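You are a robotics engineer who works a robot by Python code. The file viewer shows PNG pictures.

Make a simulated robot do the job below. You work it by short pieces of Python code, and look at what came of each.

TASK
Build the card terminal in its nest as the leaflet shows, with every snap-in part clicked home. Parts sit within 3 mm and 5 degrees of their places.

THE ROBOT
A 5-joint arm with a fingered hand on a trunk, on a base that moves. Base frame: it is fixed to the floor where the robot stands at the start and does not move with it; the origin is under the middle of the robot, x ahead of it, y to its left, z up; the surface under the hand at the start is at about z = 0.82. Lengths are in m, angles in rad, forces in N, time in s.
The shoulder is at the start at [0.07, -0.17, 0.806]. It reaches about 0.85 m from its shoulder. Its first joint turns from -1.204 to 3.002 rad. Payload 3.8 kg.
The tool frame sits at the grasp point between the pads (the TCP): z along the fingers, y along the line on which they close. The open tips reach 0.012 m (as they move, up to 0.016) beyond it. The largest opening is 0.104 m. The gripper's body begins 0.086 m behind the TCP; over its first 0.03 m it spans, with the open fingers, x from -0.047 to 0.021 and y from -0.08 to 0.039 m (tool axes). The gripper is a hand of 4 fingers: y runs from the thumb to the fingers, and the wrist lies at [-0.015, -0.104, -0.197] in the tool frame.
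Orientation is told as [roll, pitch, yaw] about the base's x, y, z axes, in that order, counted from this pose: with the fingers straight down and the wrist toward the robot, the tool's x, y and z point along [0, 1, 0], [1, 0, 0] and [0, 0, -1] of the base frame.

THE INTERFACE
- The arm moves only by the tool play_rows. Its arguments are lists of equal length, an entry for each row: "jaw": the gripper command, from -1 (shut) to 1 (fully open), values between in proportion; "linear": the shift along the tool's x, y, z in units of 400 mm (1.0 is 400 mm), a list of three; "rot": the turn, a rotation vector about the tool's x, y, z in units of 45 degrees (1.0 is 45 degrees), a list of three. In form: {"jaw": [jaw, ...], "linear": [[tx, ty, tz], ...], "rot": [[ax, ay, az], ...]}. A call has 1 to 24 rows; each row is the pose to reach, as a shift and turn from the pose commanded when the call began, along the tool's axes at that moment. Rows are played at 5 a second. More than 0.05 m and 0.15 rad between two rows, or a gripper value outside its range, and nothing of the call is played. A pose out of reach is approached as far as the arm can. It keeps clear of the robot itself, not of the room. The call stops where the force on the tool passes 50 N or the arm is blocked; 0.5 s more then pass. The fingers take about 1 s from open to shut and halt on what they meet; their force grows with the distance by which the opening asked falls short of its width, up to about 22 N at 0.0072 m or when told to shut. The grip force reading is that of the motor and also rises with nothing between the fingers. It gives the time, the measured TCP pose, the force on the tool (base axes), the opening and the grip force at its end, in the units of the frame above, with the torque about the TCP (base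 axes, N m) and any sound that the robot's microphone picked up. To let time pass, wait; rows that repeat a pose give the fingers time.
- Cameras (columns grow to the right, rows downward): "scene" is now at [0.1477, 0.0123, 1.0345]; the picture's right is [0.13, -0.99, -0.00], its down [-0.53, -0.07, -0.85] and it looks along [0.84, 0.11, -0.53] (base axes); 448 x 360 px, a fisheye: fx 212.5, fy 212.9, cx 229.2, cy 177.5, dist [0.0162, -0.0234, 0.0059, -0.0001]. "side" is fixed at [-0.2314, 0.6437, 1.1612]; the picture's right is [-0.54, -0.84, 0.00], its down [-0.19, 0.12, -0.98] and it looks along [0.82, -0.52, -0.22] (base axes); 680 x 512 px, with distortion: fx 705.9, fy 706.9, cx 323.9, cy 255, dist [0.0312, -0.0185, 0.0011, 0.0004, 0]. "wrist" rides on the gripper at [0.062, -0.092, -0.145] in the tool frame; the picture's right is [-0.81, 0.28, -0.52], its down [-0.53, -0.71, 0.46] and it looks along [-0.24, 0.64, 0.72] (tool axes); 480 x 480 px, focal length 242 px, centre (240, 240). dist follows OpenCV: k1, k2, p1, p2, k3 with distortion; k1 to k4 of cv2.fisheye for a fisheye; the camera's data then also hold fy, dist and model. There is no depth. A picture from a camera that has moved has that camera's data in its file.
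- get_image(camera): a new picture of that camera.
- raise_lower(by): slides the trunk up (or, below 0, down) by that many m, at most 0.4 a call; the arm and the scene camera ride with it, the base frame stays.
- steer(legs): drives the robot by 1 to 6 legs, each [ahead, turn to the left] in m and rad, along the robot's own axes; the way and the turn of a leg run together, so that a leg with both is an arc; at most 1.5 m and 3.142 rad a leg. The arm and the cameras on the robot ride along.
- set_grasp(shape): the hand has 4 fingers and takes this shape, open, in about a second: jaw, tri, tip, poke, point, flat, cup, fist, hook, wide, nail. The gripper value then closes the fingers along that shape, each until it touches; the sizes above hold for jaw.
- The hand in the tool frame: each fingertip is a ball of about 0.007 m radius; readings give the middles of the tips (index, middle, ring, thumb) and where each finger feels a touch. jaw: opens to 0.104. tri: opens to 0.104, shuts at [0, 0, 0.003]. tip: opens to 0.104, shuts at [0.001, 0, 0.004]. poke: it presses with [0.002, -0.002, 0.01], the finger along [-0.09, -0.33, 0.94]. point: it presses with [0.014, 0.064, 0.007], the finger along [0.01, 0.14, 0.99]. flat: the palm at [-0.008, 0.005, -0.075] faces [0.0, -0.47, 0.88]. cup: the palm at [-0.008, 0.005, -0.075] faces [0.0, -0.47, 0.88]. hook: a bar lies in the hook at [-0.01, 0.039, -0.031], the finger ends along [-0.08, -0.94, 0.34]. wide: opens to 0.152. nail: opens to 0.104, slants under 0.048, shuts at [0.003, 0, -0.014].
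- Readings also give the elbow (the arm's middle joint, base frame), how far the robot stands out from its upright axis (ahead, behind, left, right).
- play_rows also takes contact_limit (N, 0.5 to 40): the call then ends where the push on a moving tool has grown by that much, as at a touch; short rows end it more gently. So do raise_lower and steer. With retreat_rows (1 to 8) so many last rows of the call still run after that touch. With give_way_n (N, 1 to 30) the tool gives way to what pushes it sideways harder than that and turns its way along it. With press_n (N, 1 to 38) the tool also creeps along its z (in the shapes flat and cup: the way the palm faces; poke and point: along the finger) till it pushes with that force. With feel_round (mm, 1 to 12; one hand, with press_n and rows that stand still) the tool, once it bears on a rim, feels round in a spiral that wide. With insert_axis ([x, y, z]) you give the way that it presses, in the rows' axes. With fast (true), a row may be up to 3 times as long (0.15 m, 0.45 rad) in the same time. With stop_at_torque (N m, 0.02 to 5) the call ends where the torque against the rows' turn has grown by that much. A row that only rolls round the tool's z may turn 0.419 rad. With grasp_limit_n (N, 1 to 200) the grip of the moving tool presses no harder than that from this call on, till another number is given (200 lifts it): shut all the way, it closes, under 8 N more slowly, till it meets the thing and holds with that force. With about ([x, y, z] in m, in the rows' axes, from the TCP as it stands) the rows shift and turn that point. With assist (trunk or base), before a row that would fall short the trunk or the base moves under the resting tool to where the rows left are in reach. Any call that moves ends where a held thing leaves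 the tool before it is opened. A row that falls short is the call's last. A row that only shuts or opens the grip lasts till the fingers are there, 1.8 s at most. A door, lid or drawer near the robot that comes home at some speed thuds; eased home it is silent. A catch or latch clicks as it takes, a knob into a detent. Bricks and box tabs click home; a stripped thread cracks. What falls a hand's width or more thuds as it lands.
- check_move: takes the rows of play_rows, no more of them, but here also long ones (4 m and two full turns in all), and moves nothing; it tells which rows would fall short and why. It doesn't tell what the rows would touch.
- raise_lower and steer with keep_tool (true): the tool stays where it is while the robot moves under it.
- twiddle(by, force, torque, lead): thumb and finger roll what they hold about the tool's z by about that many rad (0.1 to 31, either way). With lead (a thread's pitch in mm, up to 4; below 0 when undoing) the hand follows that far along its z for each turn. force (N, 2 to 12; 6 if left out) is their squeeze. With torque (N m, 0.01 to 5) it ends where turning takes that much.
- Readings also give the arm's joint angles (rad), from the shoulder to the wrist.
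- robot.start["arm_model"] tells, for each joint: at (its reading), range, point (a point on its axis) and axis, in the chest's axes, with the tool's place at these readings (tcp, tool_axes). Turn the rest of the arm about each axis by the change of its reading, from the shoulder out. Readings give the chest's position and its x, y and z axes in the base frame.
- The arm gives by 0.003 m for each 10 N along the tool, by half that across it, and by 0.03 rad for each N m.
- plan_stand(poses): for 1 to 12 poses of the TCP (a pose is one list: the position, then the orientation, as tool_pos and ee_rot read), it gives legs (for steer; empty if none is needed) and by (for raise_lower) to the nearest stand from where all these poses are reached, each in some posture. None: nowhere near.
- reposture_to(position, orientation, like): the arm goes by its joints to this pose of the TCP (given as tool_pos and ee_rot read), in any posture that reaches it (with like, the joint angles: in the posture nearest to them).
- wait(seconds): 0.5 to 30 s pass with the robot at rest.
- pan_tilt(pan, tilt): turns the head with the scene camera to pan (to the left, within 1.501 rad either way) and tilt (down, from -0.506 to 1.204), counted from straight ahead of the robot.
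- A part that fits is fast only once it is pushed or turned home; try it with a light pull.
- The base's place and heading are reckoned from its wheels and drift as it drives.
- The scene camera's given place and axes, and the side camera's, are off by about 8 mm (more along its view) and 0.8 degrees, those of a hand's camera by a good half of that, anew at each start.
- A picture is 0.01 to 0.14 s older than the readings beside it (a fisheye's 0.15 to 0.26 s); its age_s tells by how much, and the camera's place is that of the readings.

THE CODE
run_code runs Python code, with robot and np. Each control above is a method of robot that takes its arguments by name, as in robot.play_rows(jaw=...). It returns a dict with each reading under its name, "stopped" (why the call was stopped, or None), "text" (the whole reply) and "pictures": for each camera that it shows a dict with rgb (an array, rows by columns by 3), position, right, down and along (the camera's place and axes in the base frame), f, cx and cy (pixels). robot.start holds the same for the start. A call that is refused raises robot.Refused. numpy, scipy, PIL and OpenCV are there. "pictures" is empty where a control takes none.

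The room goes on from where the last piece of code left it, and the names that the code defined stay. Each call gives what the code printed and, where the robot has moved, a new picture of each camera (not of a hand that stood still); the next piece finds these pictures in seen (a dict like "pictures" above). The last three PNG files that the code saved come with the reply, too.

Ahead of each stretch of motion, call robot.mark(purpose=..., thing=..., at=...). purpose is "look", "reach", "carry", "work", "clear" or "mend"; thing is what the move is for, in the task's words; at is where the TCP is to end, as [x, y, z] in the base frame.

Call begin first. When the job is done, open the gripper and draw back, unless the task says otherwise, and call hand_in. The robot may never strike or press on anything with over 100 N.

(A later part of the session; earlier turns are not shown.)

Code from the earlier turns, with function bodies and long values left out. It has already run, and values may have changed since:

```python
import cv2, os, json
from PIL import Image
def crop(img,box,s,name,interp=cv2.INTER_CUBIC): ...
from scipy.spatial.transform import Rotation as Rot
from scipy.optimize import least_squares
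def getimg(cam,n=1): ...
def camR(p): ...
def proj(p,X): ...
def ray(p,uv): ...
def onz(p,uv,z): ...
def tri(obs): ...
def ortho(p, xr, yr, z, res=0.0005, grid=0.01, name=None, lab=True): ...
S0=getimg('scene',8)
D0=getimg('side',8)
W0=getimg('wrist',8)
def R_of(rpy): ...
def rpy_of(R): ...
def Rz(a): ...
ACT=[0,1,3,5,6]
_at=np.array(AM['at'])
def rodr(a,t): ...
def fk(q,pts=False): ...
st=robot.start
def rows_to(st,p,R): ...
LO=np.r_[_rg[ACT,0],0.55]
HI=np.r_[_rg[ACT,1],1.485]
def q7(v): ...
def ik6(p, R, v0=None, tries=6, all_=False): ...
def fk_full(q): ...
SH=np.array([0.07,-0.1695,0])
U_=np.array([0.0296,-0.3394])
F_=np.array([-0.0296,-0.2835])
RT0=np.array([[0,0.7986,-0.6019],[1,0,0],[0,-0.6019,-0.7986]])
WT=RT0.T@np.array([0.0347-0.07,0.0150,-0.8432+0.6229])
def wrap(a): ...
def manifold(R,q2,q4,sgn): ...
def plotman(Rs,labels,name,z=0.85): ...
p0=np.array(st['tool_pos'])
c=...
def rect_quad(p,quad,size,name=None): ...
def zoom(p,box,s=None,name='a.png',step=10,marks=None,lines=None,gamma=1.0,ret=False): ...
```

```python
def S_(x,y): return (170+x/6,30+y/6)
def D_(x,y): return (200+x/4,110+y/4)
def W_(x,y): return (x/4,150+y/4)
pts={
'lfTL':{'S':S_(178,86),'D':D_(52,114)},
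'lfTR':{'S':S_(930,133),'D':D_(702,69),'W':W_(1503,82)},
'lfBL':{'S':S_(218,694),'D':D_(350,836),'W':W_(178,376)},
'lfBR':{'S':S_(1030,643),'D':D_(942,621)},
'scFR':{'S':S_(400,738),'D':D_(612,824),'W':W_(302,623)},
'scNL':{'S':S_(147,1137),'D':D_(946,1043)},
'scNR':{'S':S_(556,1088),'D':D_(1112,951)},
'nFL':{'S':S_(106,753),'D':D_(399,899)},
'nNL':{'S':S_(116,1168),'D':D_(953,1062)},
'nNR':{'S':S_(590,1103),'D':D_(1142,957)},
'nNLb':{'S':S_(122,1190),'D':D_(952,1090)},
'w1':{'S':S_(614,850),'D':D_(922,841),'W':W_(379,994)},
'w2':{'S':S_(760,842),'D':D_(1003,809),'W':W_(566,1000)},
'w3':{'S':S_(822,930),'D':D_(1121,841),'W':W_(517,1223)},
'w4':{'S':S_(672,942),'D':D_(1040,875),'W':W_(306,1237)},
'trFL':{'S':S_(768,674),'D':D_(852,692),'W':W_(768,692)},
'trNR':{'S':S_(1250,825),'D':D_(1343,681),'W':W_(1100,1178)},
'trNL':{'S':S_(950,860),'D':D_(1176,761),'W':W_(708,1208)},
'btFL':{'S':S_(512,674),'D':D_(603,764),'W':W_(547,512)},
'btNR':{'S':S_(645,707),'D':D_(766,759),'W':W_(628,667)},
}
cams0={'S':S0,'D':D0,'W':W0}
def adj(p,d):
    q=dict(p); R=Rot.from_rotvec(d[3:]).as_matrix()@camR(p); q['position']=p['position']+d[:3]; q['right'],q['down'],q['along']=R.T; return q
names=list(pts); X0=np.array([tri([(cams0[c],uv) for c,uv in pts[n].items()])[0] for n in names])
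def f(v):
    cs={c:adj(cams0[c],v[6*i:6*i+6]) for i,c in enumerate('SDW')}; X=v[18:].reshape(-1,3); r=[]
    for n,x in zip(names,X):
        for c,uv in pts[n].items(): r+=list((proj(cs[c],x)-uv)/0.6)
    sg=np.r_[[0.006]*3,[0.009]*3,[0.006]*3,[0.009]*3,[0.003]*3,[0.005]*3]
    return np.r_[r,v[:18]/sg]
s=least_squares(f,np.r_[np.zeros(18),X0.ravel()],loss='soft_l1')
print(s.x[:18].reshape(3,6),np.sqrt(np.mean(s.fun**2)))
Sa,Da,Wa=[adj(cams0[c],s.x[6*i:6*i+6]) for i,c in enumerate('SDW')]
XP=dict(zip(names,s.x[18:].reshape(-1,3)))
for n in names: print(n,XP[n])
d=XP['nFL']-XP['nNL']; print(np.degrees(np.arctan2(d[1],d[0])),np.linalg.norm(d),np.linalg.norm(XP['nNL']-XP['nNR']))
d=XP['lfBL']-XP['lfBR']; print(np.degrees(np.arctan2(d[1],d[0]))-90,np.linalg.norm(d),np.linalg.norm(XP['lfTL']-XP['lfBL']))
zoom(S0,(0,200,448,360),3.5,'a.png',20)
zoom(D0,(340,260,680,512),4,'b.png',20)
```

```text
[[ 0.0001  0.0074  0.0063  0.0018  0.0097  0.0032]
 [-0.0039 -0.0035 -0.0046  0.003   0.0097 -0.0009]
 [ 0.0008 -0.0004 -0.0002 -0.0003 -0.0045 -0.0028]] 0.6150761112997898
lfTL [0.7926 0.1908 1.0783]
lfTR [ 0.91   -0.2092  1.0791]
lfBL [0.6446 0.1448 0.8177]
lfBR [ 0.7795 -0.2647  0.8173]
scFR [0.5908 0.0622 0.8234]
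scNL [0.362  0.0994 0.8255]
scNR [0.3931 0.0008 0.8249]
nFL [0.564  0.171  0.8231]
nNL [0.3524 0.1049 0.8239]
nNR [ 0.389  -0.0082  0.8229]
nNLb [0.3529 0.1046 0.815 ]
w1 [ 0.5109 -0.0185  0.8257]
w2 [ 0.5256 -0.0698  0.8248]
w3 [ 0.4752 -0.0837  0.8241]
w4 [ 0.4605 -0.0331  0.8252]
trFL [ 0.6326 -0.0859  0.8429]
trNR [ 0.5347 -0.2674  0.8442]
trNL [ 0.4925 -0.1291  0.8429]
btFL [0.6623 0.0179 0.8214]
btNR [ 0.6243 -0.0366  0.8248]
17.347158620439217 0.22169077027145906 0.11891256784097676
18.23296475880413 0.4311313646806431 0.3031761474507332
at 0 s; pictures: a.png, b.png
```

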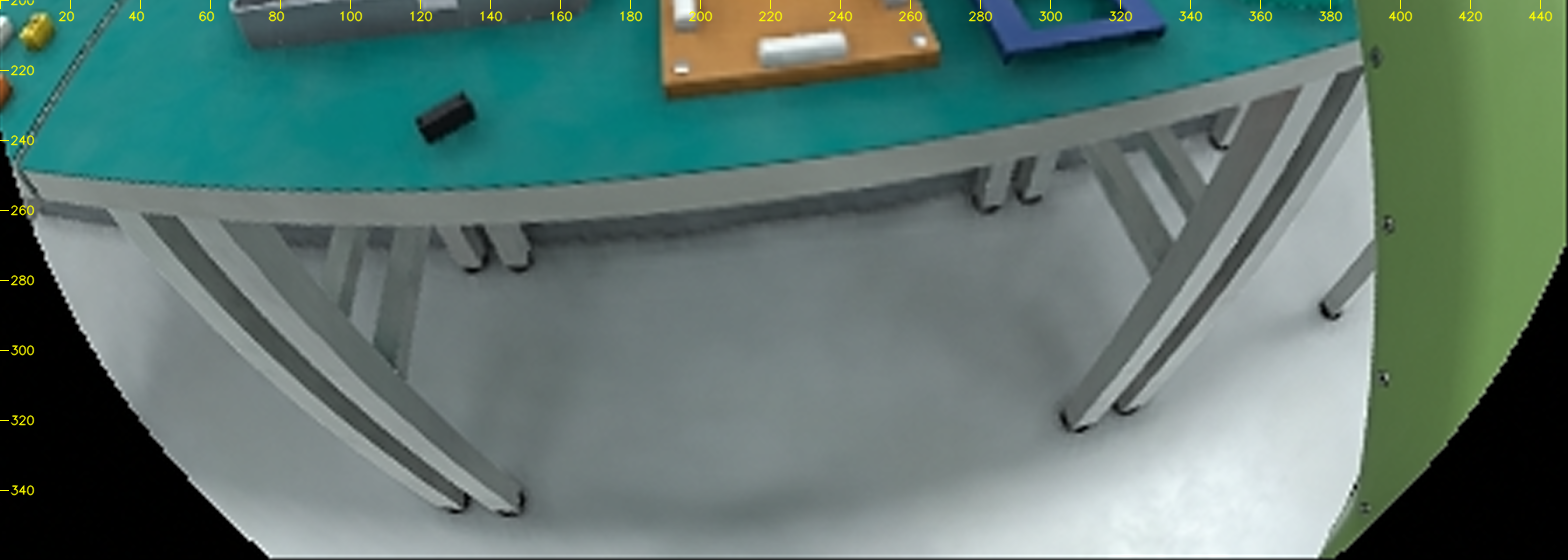

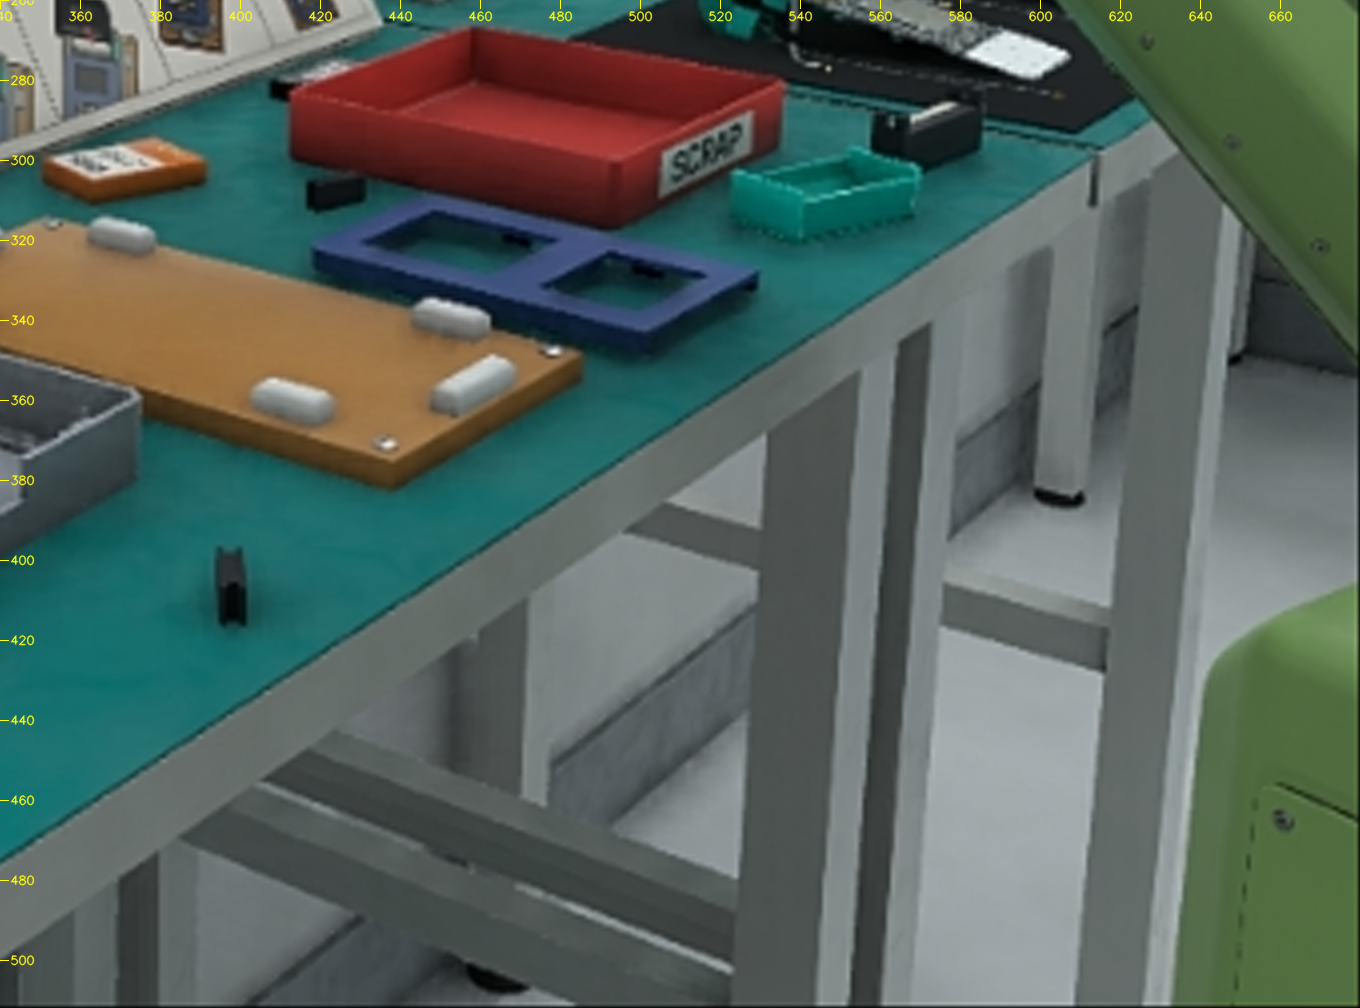

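```python
def T4(p,R): 
    T=np.eye(4); T[:3,:3]=R; T[:3,3]=p; return T
def Txy(x,y,h): return T4([x,y,0],Rz(h))
def tf(T,X): return np.asarray(X,float)@T[:3,:3].T+T[:3,3]
inv=np.linalg.inv
def tcam(T,p):
    q=dict(p); q['position']=tf(T,p['position']); q['right'],q['down'],q['along']=(T[:3,:3]@camR(p)).T; return q
TB0=inv(Txy(0.4765,0.0814,np.radians(17.4)))   # base(odometry) -> bench
TB=TB0.copy()
St,Dt,Wt=[tcam(TB0,c) for c in (Sa,Da,Wa)]
print('robot',tf(TB0,[0,0,0]))
print('edge',onz(St,[(6,248),(100,254),(200,249),(300,232),(388,211)],0.815))
print('edgeD',onz(Dt,[(340,475),(613,296)],0.815))
print('legs',onz(St,[(130,344),(146,345),(308,321),(322,316),(380,289),(135,276),(148,276),(282,259)],0.0))
for n in ['lfTL','lfTR','lfBL','lfBR']: print(n,tf(TB0,XP[n]))
print('wall',onz(Dt,[(0,352),(200,297)],0.815))
ortho(St,(-0.2,0.42),(-0.5,0.5),0.815,0.0006,0.05,'a.png')
ortho(Dt,(-0.2,0.42),(-0.5,0.5),0.815,0.0006,0.05,'b.png');
```

```text
robot [-0.479   0.0648  0.    ]
edge [[-0.1497  0.428   0.815 ]
 [-0.1503  0.1941  0.815 ]
 [-0.1516  0.0478  0.815 ]
 [-0.1493 -0.0973  0.815 ]
 [-0.1527 -0.2934  0.815 ]]
edgeD [[-0.1512  0.2946  0.815 ]
 [-0.1454 -0.4437  0.815 ]]
legs [[-0.0798  0.4731  0.    ]
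 [-0.0809  0.3907  0.    ]
 [-0.0834 -0.3932  0.    ]
 [-0.0834 -0.4742  0.    ]
 [-0.0807 -0.8985  0.    ]
 [ 0.3334  0.4742  0.    ]
 [ 0.3308  0.3936  0.    ]
 [ 0.3306 -0.3915  0.    ]]
lfTL [0.3343 0.0098 1.0783]
lfTR [ 0.3267 -0.4069  1.0791]
lfBL [0.1794 0.0102 0.8177]
lfBR [ 0.1857 -0.4209  0.8173]
wall [[0.3819 0.3476 0.815 ]
 [0.3756 0.014  0.815 ]]
at 0 s; pictures: a.png, b.png
```

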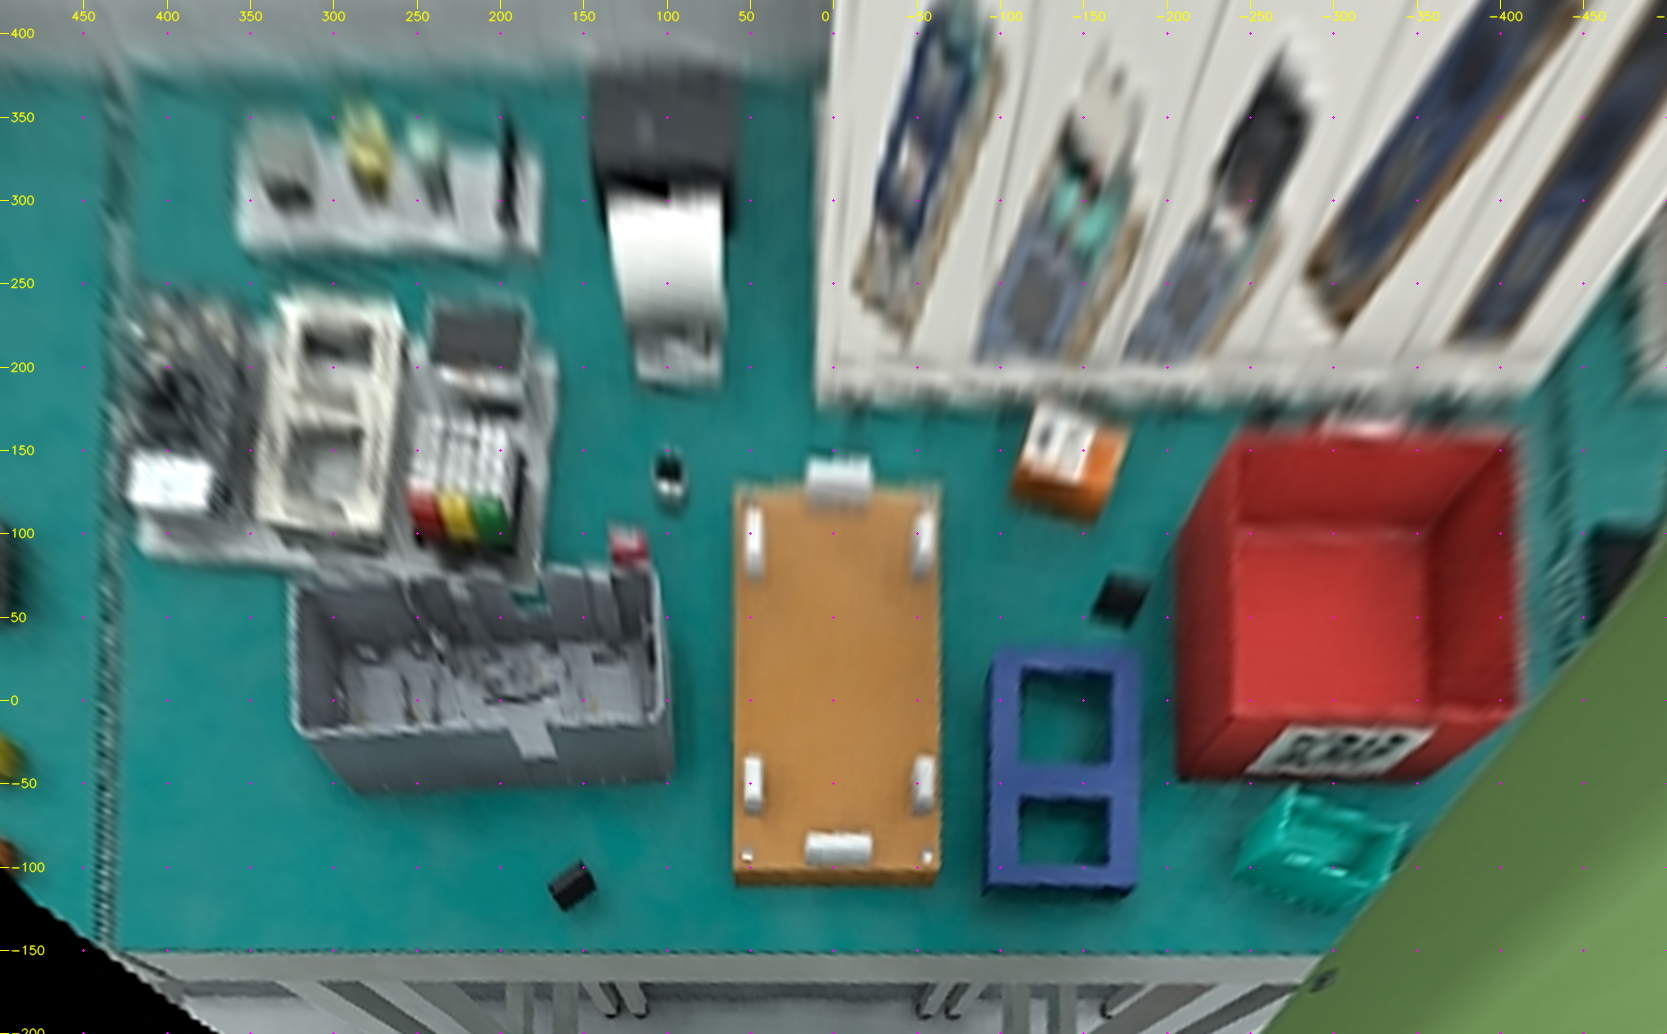

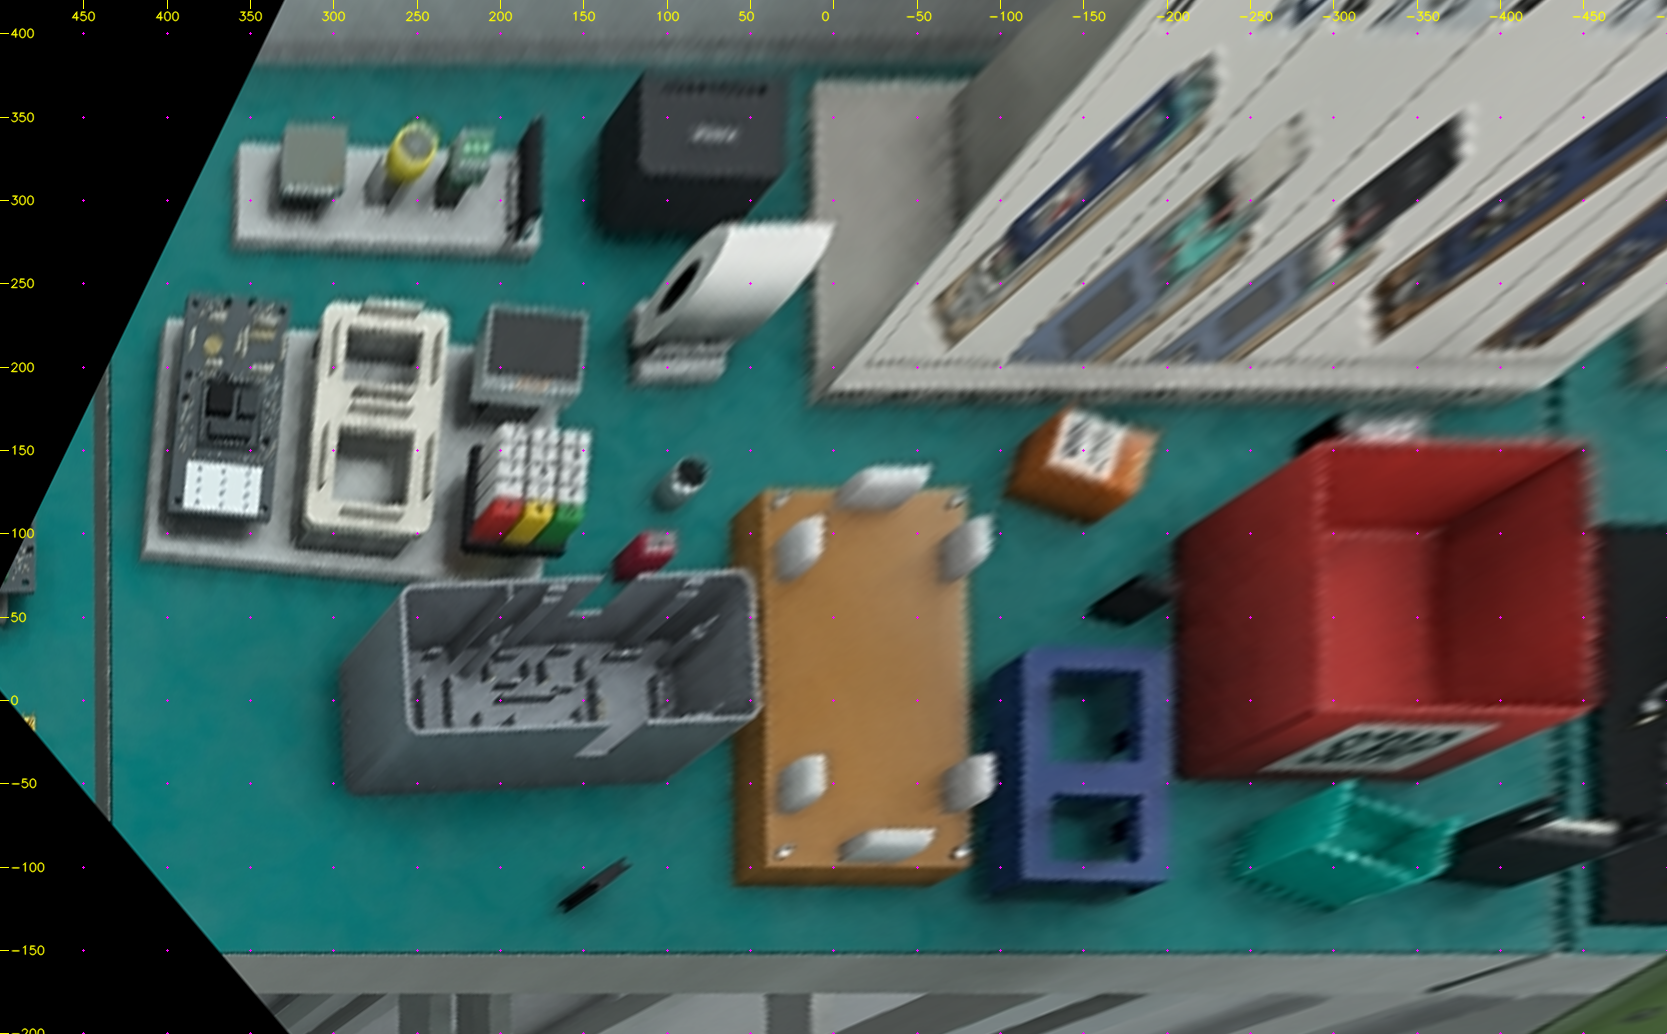

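```python
def Ry_(a): c,s=np.cos(a),np.sin(a); return np.array([[c,0,s],[0,1,0],[-s,0,c]])
def Rx_(a): c,s=np.cos(a),np.sin(a); return np.array([[1,0,0],[0,c,-s],[0,s,c]])
def Rz(a): c,s=np.cos(a),np.sin(a); return np.array([[c,-s,0],[s,c,0],[0,0,1]])
_u,_,_v=np.linalg.svd(RT0); RT0=_u@_v
U3=np.array([U_[0],0,U_[1]]); F3=np.array([F_[0],0,F_[1]])
def FK(v,jac=False):
    # v=(q1,q2,q4,q6,q7,h) robot frame
    R1=Ry_(-v[0]); R2=R1@Rx_(-v[1]); R4=R2@Ry_(-v[2]); R6=R4@Ry_(-v[3]); R=R6@Rz(-v[4])@RT0
    S=SH+[0,0,v[5]]; E=S+R2@U3; W=E+R4@F3; p=W+R@WT
    if not jac: return p,R,(S,E,W)
    ax=[np.array([0,-1.,0]),-R1[:,0],-R2[:,1],-R2[:,1],-R6[:,2]]; pt=[S,S,E,W,W]
    J=np.zeros((6,6)); J[2,5]=1
    for i in range(5): J[:3,i]=np.cross(ax[i],p-pt[i]); J[3:,i]=ax[i]
    return p,R,J
def IK(p,R,v0,it=40):
    v=np.array(v0,float)
    for i in range(it):
        pp,RR,J=FK(v,True); e=np.r_[p-pp,Rot.from_matrix(R@RR.T).as_rotvec()]
        if np.abs(e).max()<1e-6: return v
        d=np.linalg.solve(J.T@J+1e-9*np.eye(6),J.T@e); m=np.abs(d[:5]).max()
        v+=d*min(1,0.3/max(m,1e-9))
    return None
def inlim(v,m=0.0): return v is not None and np.all(v[:5]>LO[:5]+m) and np.all(v[:5]<HI[:5]-m) and LO[5]<v[5]<HI[5]
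def IKall(p,R,n=40):
    rs=np.random.RandomState(1); out=[]
    for i in range(n):
        v=IK(np.array(p,float),R,LO+(HI-LO)*rs.rand(6),25)
        if v is None: continue
        v[:5]=wrap(v[:5]-[0.9,1,1.2,0,0])+[0.9,1,1.2,0,0]
        if inlim(v) and not any(np.abs(v-o).max()<0.02 for o in out): out.append(v)
    return out
def sens(v):
    Ji=inv(FK(v,True)[2]); return 'dq/dxy %.1f dq/dyaw %.1f dh/dx %.2f dh/dy %.2f dh/dyaw %.2f'%(np.abs(Ji[:5,:2]).max(),np.abs(Ji[:5,5]).max(),Ji[5,0],Ji[5,1],Ji[5,5])
print(FK(np.r_[_at[ACT],0.805])[0])
for yaw,xys in [(90,[(0.42,-0.46),(0.40,-0.46),(0.42,-0.40),(0.40,-0.54)]),(0,[(0.42,-0.47),(0.3,-0.47),(0.3,-0.62),(0.17,-0.76)]),(-90,[(0.3,-0.47),(0.2,-0.47),(0.35,-0.55),(0.15,-0.77)]),(-17,[(0.35,-0.6)]),(45,[(0.38,-0.47)])]:
    for xy in xys:
        for v in IKall([*xy,0.835],R_of([0,0,np.radians(yaw)])): print(yaw,xy,v,sens(v),'E',FK(v)[2][1])
```

```text
[ 0.5959 -0.0511  1.0552]
90 (0.42, -0.46) [-1.0525  2.1523  1.1887  1.1863  0.7585  1.1482] dq/dxy 4.2 dq/dyaw 0.7 dh/dx -1.58 dh/dy 0.47 dh/dyaw -0.02 E [ 0.2466 -0.4531  1.2149]
90 (0.4, -0.46) [-1.0945  2.1173  1.2293  1.1232  0.7086  1.1769] dq/dxy 4.0 dq/dyaw 0.7 dh/dx -1.31 dh/dy 0.40 dh/dyaw -0.01 E [ 0.2403 -0.4595  1.2315]
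90 (0.42, -0.4) [-1.0047  2.1893  1.4207  0.9813  0.8126  1.1622] dq/dxy 3.6 dq/dyaw 0.7 dh/dx -1.47 dh/dy 0.02 dh/dyaw -0.02 E [ 0.252  -0.446   1.2427]
90 (0.42, -0.4) [-0.3485  2.4657  0.9169  1.9485  1.3555  0.7204] dq/dxy 6.2 dq/dyaw 1.0 dh/dx 1.49 dh/dy 0.20 dh/dyaw 0.08 E [ 0.1882 -0.3818  0.9592]
90 (0.4, -0.54) [-1.1186  2.0962  0.849   1.4912  0.679   1.1123] dq/dxy 6.1 dq/dyaw 0.8 dh/dx -1.91 dh/dy 1.43 dh/dyaw -0.03 E [ 0.236  -0.4631  1.1601]
0 (0.42, -0.47) [-0.9249  1.7913  1.7312 -0.1604  1.7913  1.2405] dq/dxy 3.7 dq/dyaw 1.0 dh/dx -0.73 dh/dy -0.07 dh/dyaw -0.02 E [ 0.1471 -0.5007  1.2616]
0 (0.3, -0.47) [-0.9249  1.3236  1.724  -0.1532  1.3236  1.3311] dq/dxy 3.8 dq/dyaw 0.9 dh/dx -0.77 dh/dy -0.06 dh/dyaw -0.02 E [ 0.0215 -0.4986  1.2575]
0 (0.3, -0.62) [-0.9249  1.4502  1.2032  0.3676  1.4502  1.2926] dq/dxy 3.7 dq/dyaw 1.0 dh/dx -0.66 dh/dy 0.61 dh/dyaw -0.08 E [ 0.0552 -0.5064  1.2443]
0 (0.17, -0.76) [ 2.2167  1.4363  0.4121 -1.9829 -1.4363  0.8902] dq/dxy 8.7 dq/dyaw 1.1 dh/dx -0.25 dh/dy -2.96 dh/dyaw 0.30 E [ 0.0885 -0.5058  0.9412]
0 (0.17, -0.76) [-0.9249  1.423   0.3984  1.1724  1.423   1.1761] dq/dxy 8.8 dq/dyaw 1.5 dh/dx -0.20 dh/dy 2.99 dh/dyaw -0.32 E [ 0.0479 -0.5052  1.1224]
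-90 (0.3, -0.47) [-0.3361  0.6737  1.763  -1.4965  1.778   1.3675] dq/dxy 5.9 dq/dyaw 0.7 dh/dx -0.42 dh/dy -1.11 dh/dyaw 0.01 E [ 0.0105 -0.3813  1.1073]
-90 (0.2, -0.47) [-0.6721  0.7666  1.8752 -1.3548  2.0174  1.3838] dq/dxy 5.8 dq/dyaw 0.6 dh/dx 0.10 dh/dy -1.04 dh/dyaw -0.11 E [-0.059  -0.4049  1.1741]
-90 (0.35, -0.55) [-0.0634  0.6468  1.2452 -1.1946  1.609   1.4153] dq/dxy 6.6 dq/dyaw 0.8 dh/dx -0.65 dh/dy -0.73 dh/dyaw 0.07 E [ 0.0824 -0.374   1.1431]
-90 (0.15, -0.77) [ 1.5003  1.4776  1.0837 -2.0053  0.1168  0.7698] dq/dxy 4.2 dq/dyaw 1.1 dh/dx 0.17 dh/dy -0.67 dh/dyaw -0.02 E [ 0.1036 -0.5074  0.7971]
-17 (0.35, -0.6) [-0.9448  1.5628  1.4088 -0.0149  1.8021  1.281 ] dq/dxy 3.6 dq/dyaw 1.0 dh/dx -0.72 dh/dy 0.34 dh/dyaw -0.02 E [ 0.0851 -0.5089  1.2554]
45 (0.38, -0.47) [-0.9733  1.7958  1.4789  0.5437  1.146   1.2382] dq/dxy 3.6 dq/dyaw 0.9 dh/dx -0.86 dh/dy 0.23 dh/dyaw -0.07 E [ 0.1493 -0.5003  1.2564]
at 0 s; pictures: none, as the robot has not moved
```

```python
LOG=[]
def keep(r,tag=''):
    global st
    st=r; LOG.append((tag,{k:v for k,v in r.items() if k!='pictures'})); return r
def toB(p): return tf(inv(TB),p)
robot.mark(purpose='reach',thing='lower housing',at=toB([-0.012,0.195,0.84]).tolist())
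r=keep(robot.raise_lower(by=0.4)); print(r['text'])
r=keep(robot.raise_lower(by=0.12))
r=keep(robot.pan_tilt(pan=-0.85,tilt=1.05)); print(r['text'])
S1=getimg('scene',4); W1=getimg('wrist',4); D1=getimg('side',2)
zoom(S1,(0,0,448,360),3,'a.png',20)
```

```text
time: 5.1
tool_pos: [0.5957, -0.0526, 1.4559]
ee_rot: [-0.001, 0.002, 0.001]
ft_force: [0.0, -0.3, 0.0]
moment: [-0.04, -0.01, -0.02]
gripper_width: 0.1035
grip_force: 0.0
shape: jaw
fingertips: [[0.0059, 0.0578, 0.003], [-0.0107, 0.0593, 0.0037], [-0.028, 0.0587, 0.0], [0.0002, -0.0602, 0.0021]]
joint angles: [2.224, -0.169, 0.0, 0.353, 0.0, -1.93, 0.169]
elbow: [0.3173, -0.1148, 1.4317]
trunk travel left (down, up): [-0.658, 0.282]
robot x, y, heading: [-0.0006, 0.0005, 0.002]
stands out: [0.673, 0.272, 0.309, 0.309]
chest position: [0.0006, 0.0, 1.2052]
chest axes: [[1.0, 0.0, -0.0004], [0.0, 1.0, 0.0001], [0.0004, -0.0001, 1.0]]
head pan, tilt: [0.126, 0.562]
time: 8.7
tool_pos: [0.5952, -0.0515, 1.5761]
ee_rot: [-0.001, 0.002, 0.001]
ft_force: [0.1, -1.0, -0.2]
moment: [-0.03, -0.02, -0.03]
gripper_width: 0.1035
grip_force: 0.0
shape: jaw
fingertips: [[0.0059, 0.0578, 0.003], [-0.0107, 0.0593, 0.0037], [-0.028, 0.0587, 0.0], [0.0002, -0.0602, 0.0021]]
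joint angles: [2.22, -0.169, 0.0, 0.36, 0.0, -1.934, 0.169]
elbow: [0.3178, -0.1121, 1.5508]
trunk travel left (down, up): [-0.778, 0.162]
robot x, y, heading: [-0.0006, 0.0005, 0.002]
stands out: [0.672, 0.272, 0.309, 0.309]
chest position: [0.0004, -0.0002, 1.3253]
chest axes: [[1.0, 0.0, -0.0001], [0.0, 1.0, 0.0001], [0.0001, -0.0001, 1.0]]
head pan, tilt: [-0.852, 1.051]
at 9 s; pictures: scene, wrist, side, a.png
```

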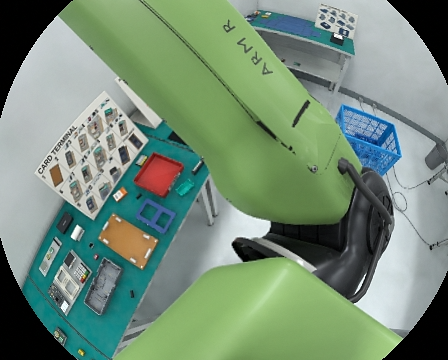

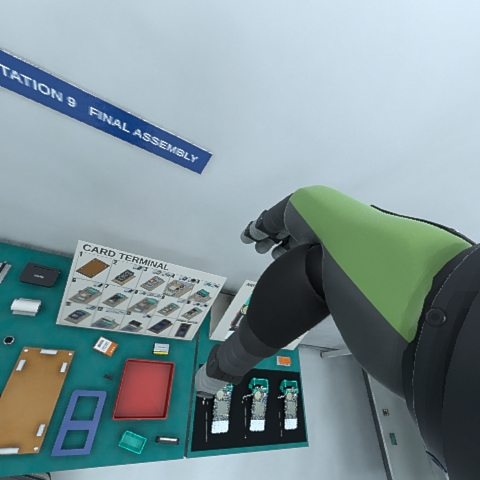

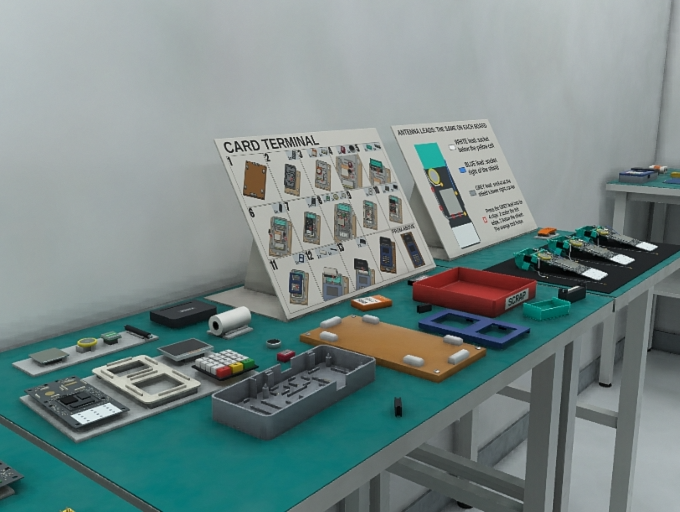

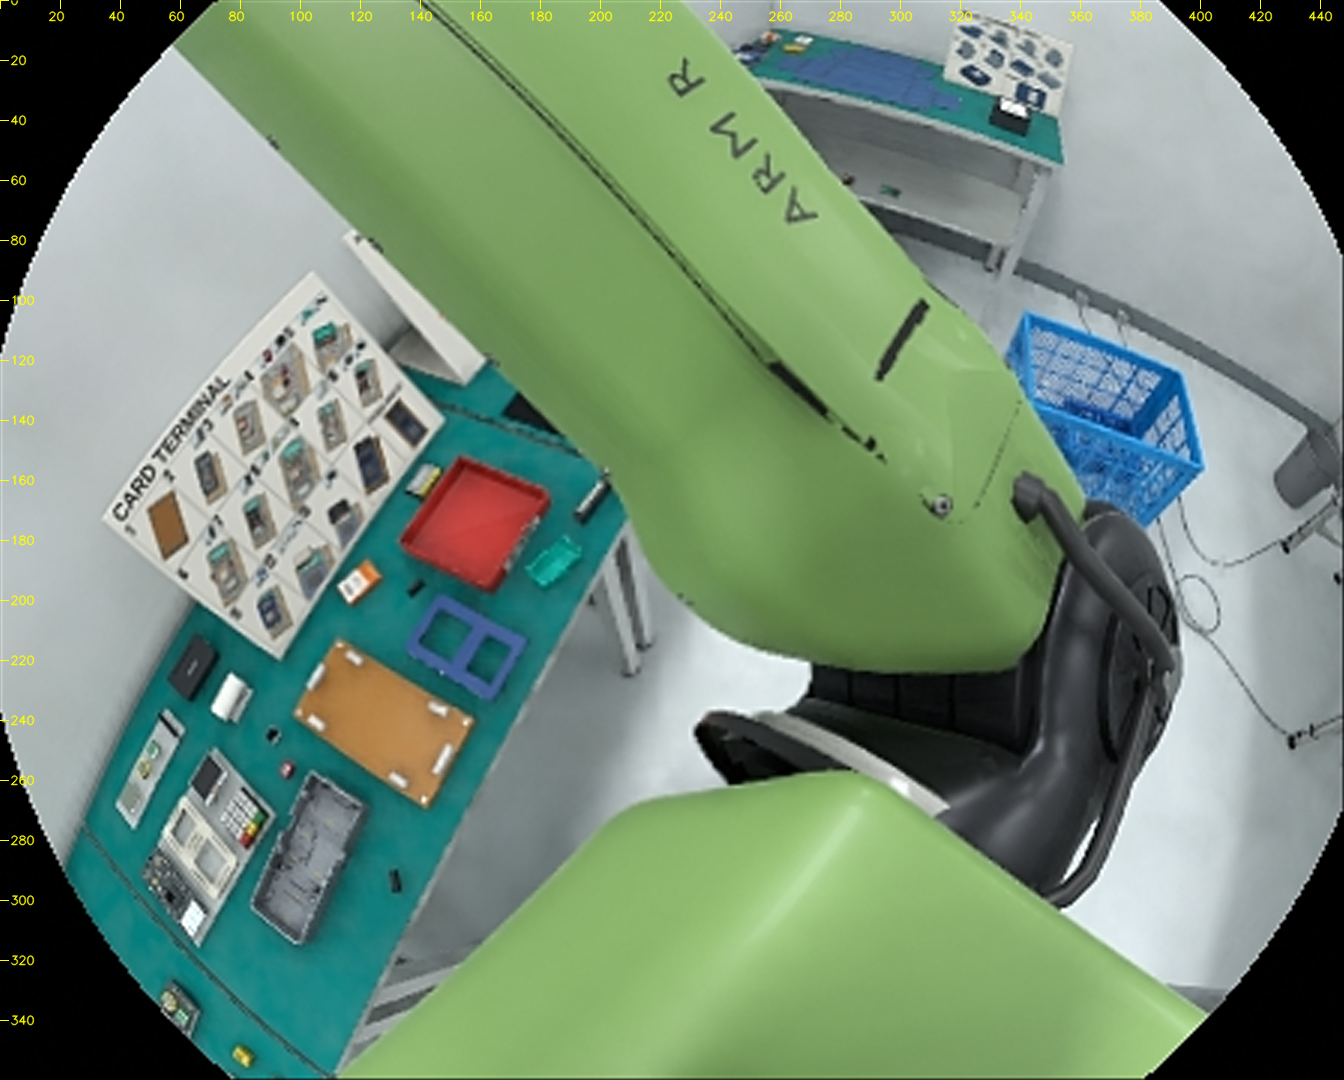

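```python
S1t=tcam(TB,S1); W1t=tcam(TB,W1)
for z in (0,0.25,0.35): print(z,onz(S1t,[(341,104),(395,124),(401,155),(383,173)],z)[:,:2].round(2).tolist())
print('cables',onz(S1t,[(400,205),(430,246)],0)[:,:2])
ortho(W1t,(-0.2,0.42),(-0.5,0.2),0.82,0.0006,0.05,'a.png')
ortho(S1t,(-0.2,0.42),(-0.5,0.5),0.82,0.0006,0.05,'b.png')
ortho(S1t,(-1.6,0.4),(-2.0,0.6),0.0,0.002,0.2,'c.png');
```

```text
0 [[-0.89, -2.3], [-1.72, -2.42], [-1.75, -1.88], [-1.45, -1.48]]
0.25 [[-0.81, -1.92], [-1.5, -2.03], [-1.52, -1.57], [-1.28, -1.24]]
0.35 [[-0.77, -1.77], [-1.41, -1.87], [-1.43, -1.45], [-1.21, -1.14]]
cables [[-1.6914 -1.1947]
 [-2.1921 -0.8964]]
at 9 s; pictures: a.png, b.png, c.png
```

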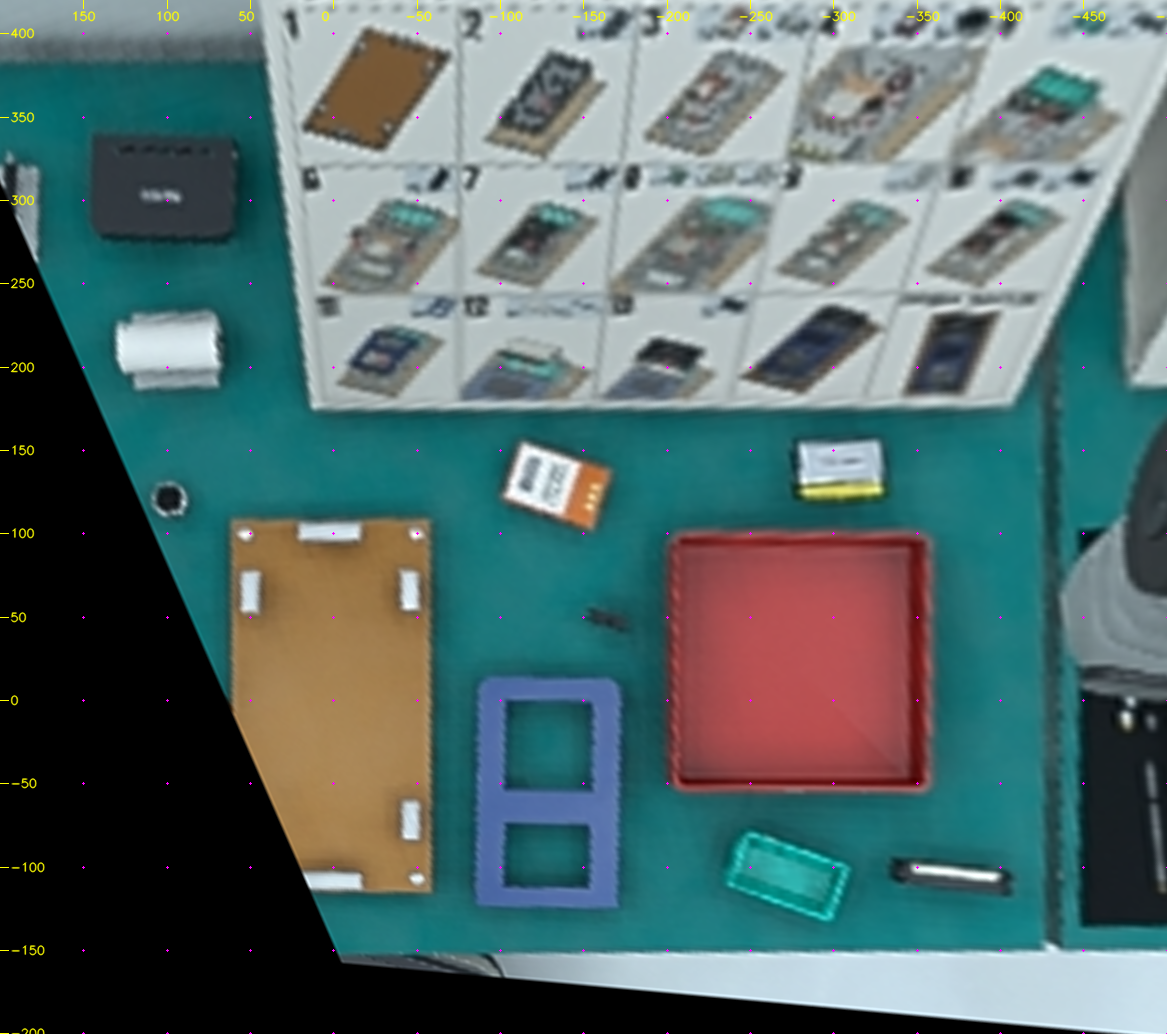

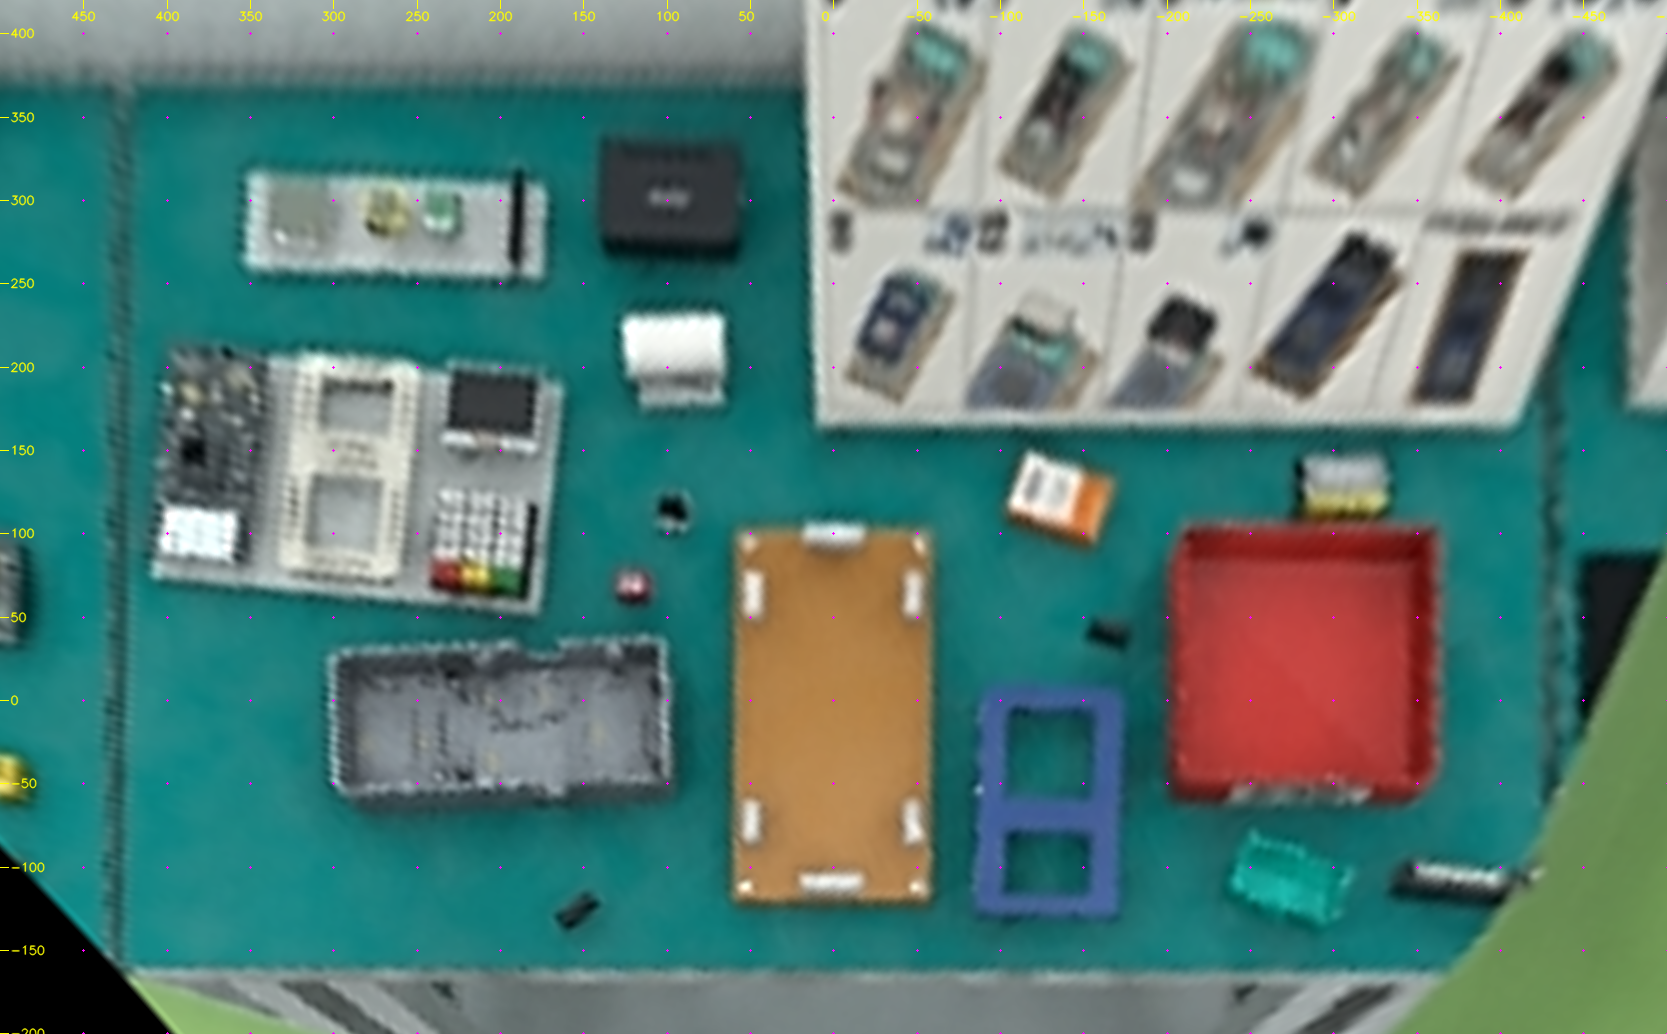

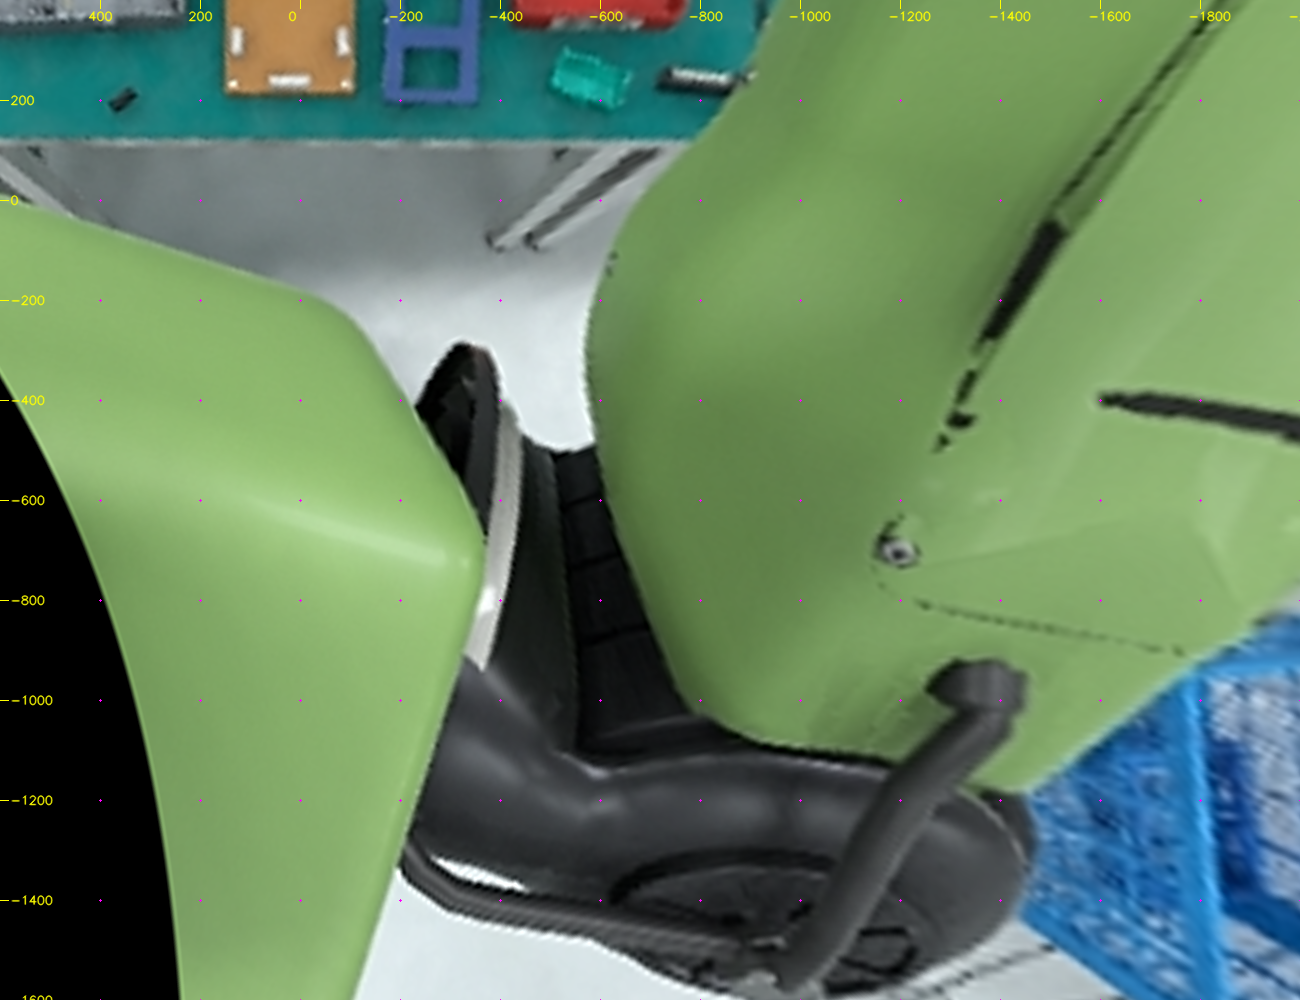

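```python
def TR(s=None):   # robot -> odometry frame
    s=s or st; x,y,h=s['robot x, y, heading']; return Txy(x,y,h)
def basepose(s=None):
    T=TB@TR(s); return np.array([T[0,3],T[1,3],np.arctan2(T[1,0],T[0,0])])
def curv(s=None):
    s=s or st; q=np.array(s['joint angles'])[ACT]; return np.r_[q,s['chest position'][2]]
def toolT(s=None):
    s=s or st; return TB@T4(s['tool_pos'],R_of(s['ee_rot']))
def brief(r):
    T=toolT(r); e=np.degrees(rpy_of(T[:3,:3])); b=basepose(r)
    print('t',r['time'],'stop',r['stopped'],'| tcp',(T[:3,3]*1000).round(1),'rpy',e.round(2),'| F',r['ft_force'],'M',r['moment'],'| w',r['gripper_width'],'gf',r['grip_force'],'| base',(b[:2]*1000).round(1),round(np.degrees(b[2]),2),'chest',r['chest position'][2])
    known=('time','tool_pos','ee_rot','ft_force','moment','gripper_width','grip_force','shape','fingertips:','joint angles','elbow','trunk travel','robot x','stands out','chest ','head pan')
    for l in r['text'].split('\n'):
        if not l.startswith(known): print('   >>',l)
b=basepose(); print(b,np.degrees(b[2]))
r=keep(robot.steer(legs=[[0,float(np.radians(94.5)-b[2])],[-0.304,0]])); brief(r); print(r['text'])
```

```text
[-0.4795  0.0655 -0.3017] -17.285408440973836
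t 15.6 stop None | tcp [-466.3  365.4 1575.1] rpy [ 0.    0.11 96.79] | F [-0.5, 0.2, 0.1] M [-0.06, -0.04, -0.01] | w 0.1035 gf 0.1 | base [-445.1 -233.9] 96.91 chest 1.3253
time: 15.6
tool_pos: [-0.0777, 0.2906, 1.5751]
ee_rot: [0.0, 0.002, 1.993]
ft_force: [-0.5, 0.2, 0.1]
moment: [-0.06, -0.04, -0.01]
gripper_width: 0.1035
grip_force: 0.1
shape: jaw
fingertips: [[0.0059, 0.0578, 0.003], [-0.0107, 0.0593, 0.0037], [-0.028, 0.0587, 0.0], [0.0002, -0.0602, 0.0021]]
joint angles: [2.22, -0.169, 0.0, 0.361, 0.0, -1.934, 0.169]
elbow: [0.0929, 0.0588, 1.5521]
trunk travel left (down, up): [-0.778, 0.162]
robot x, y, heading: [0.1217, -0.2749, 1.995]
stands out: [0.675, 0.272, 0.309, 0.309]
chest position: [0.1226, -0.2736, 1.3253]
chest axes: [[-0.4121, 0.9111, -0.0022], [-0.9111, -0.4121, 0.0001], [-0.0008, 0.0021, 1.0]]
head pan, tilt: [-0.852, 1.051]
at 16 s; pictures: scene, wrist, side
```

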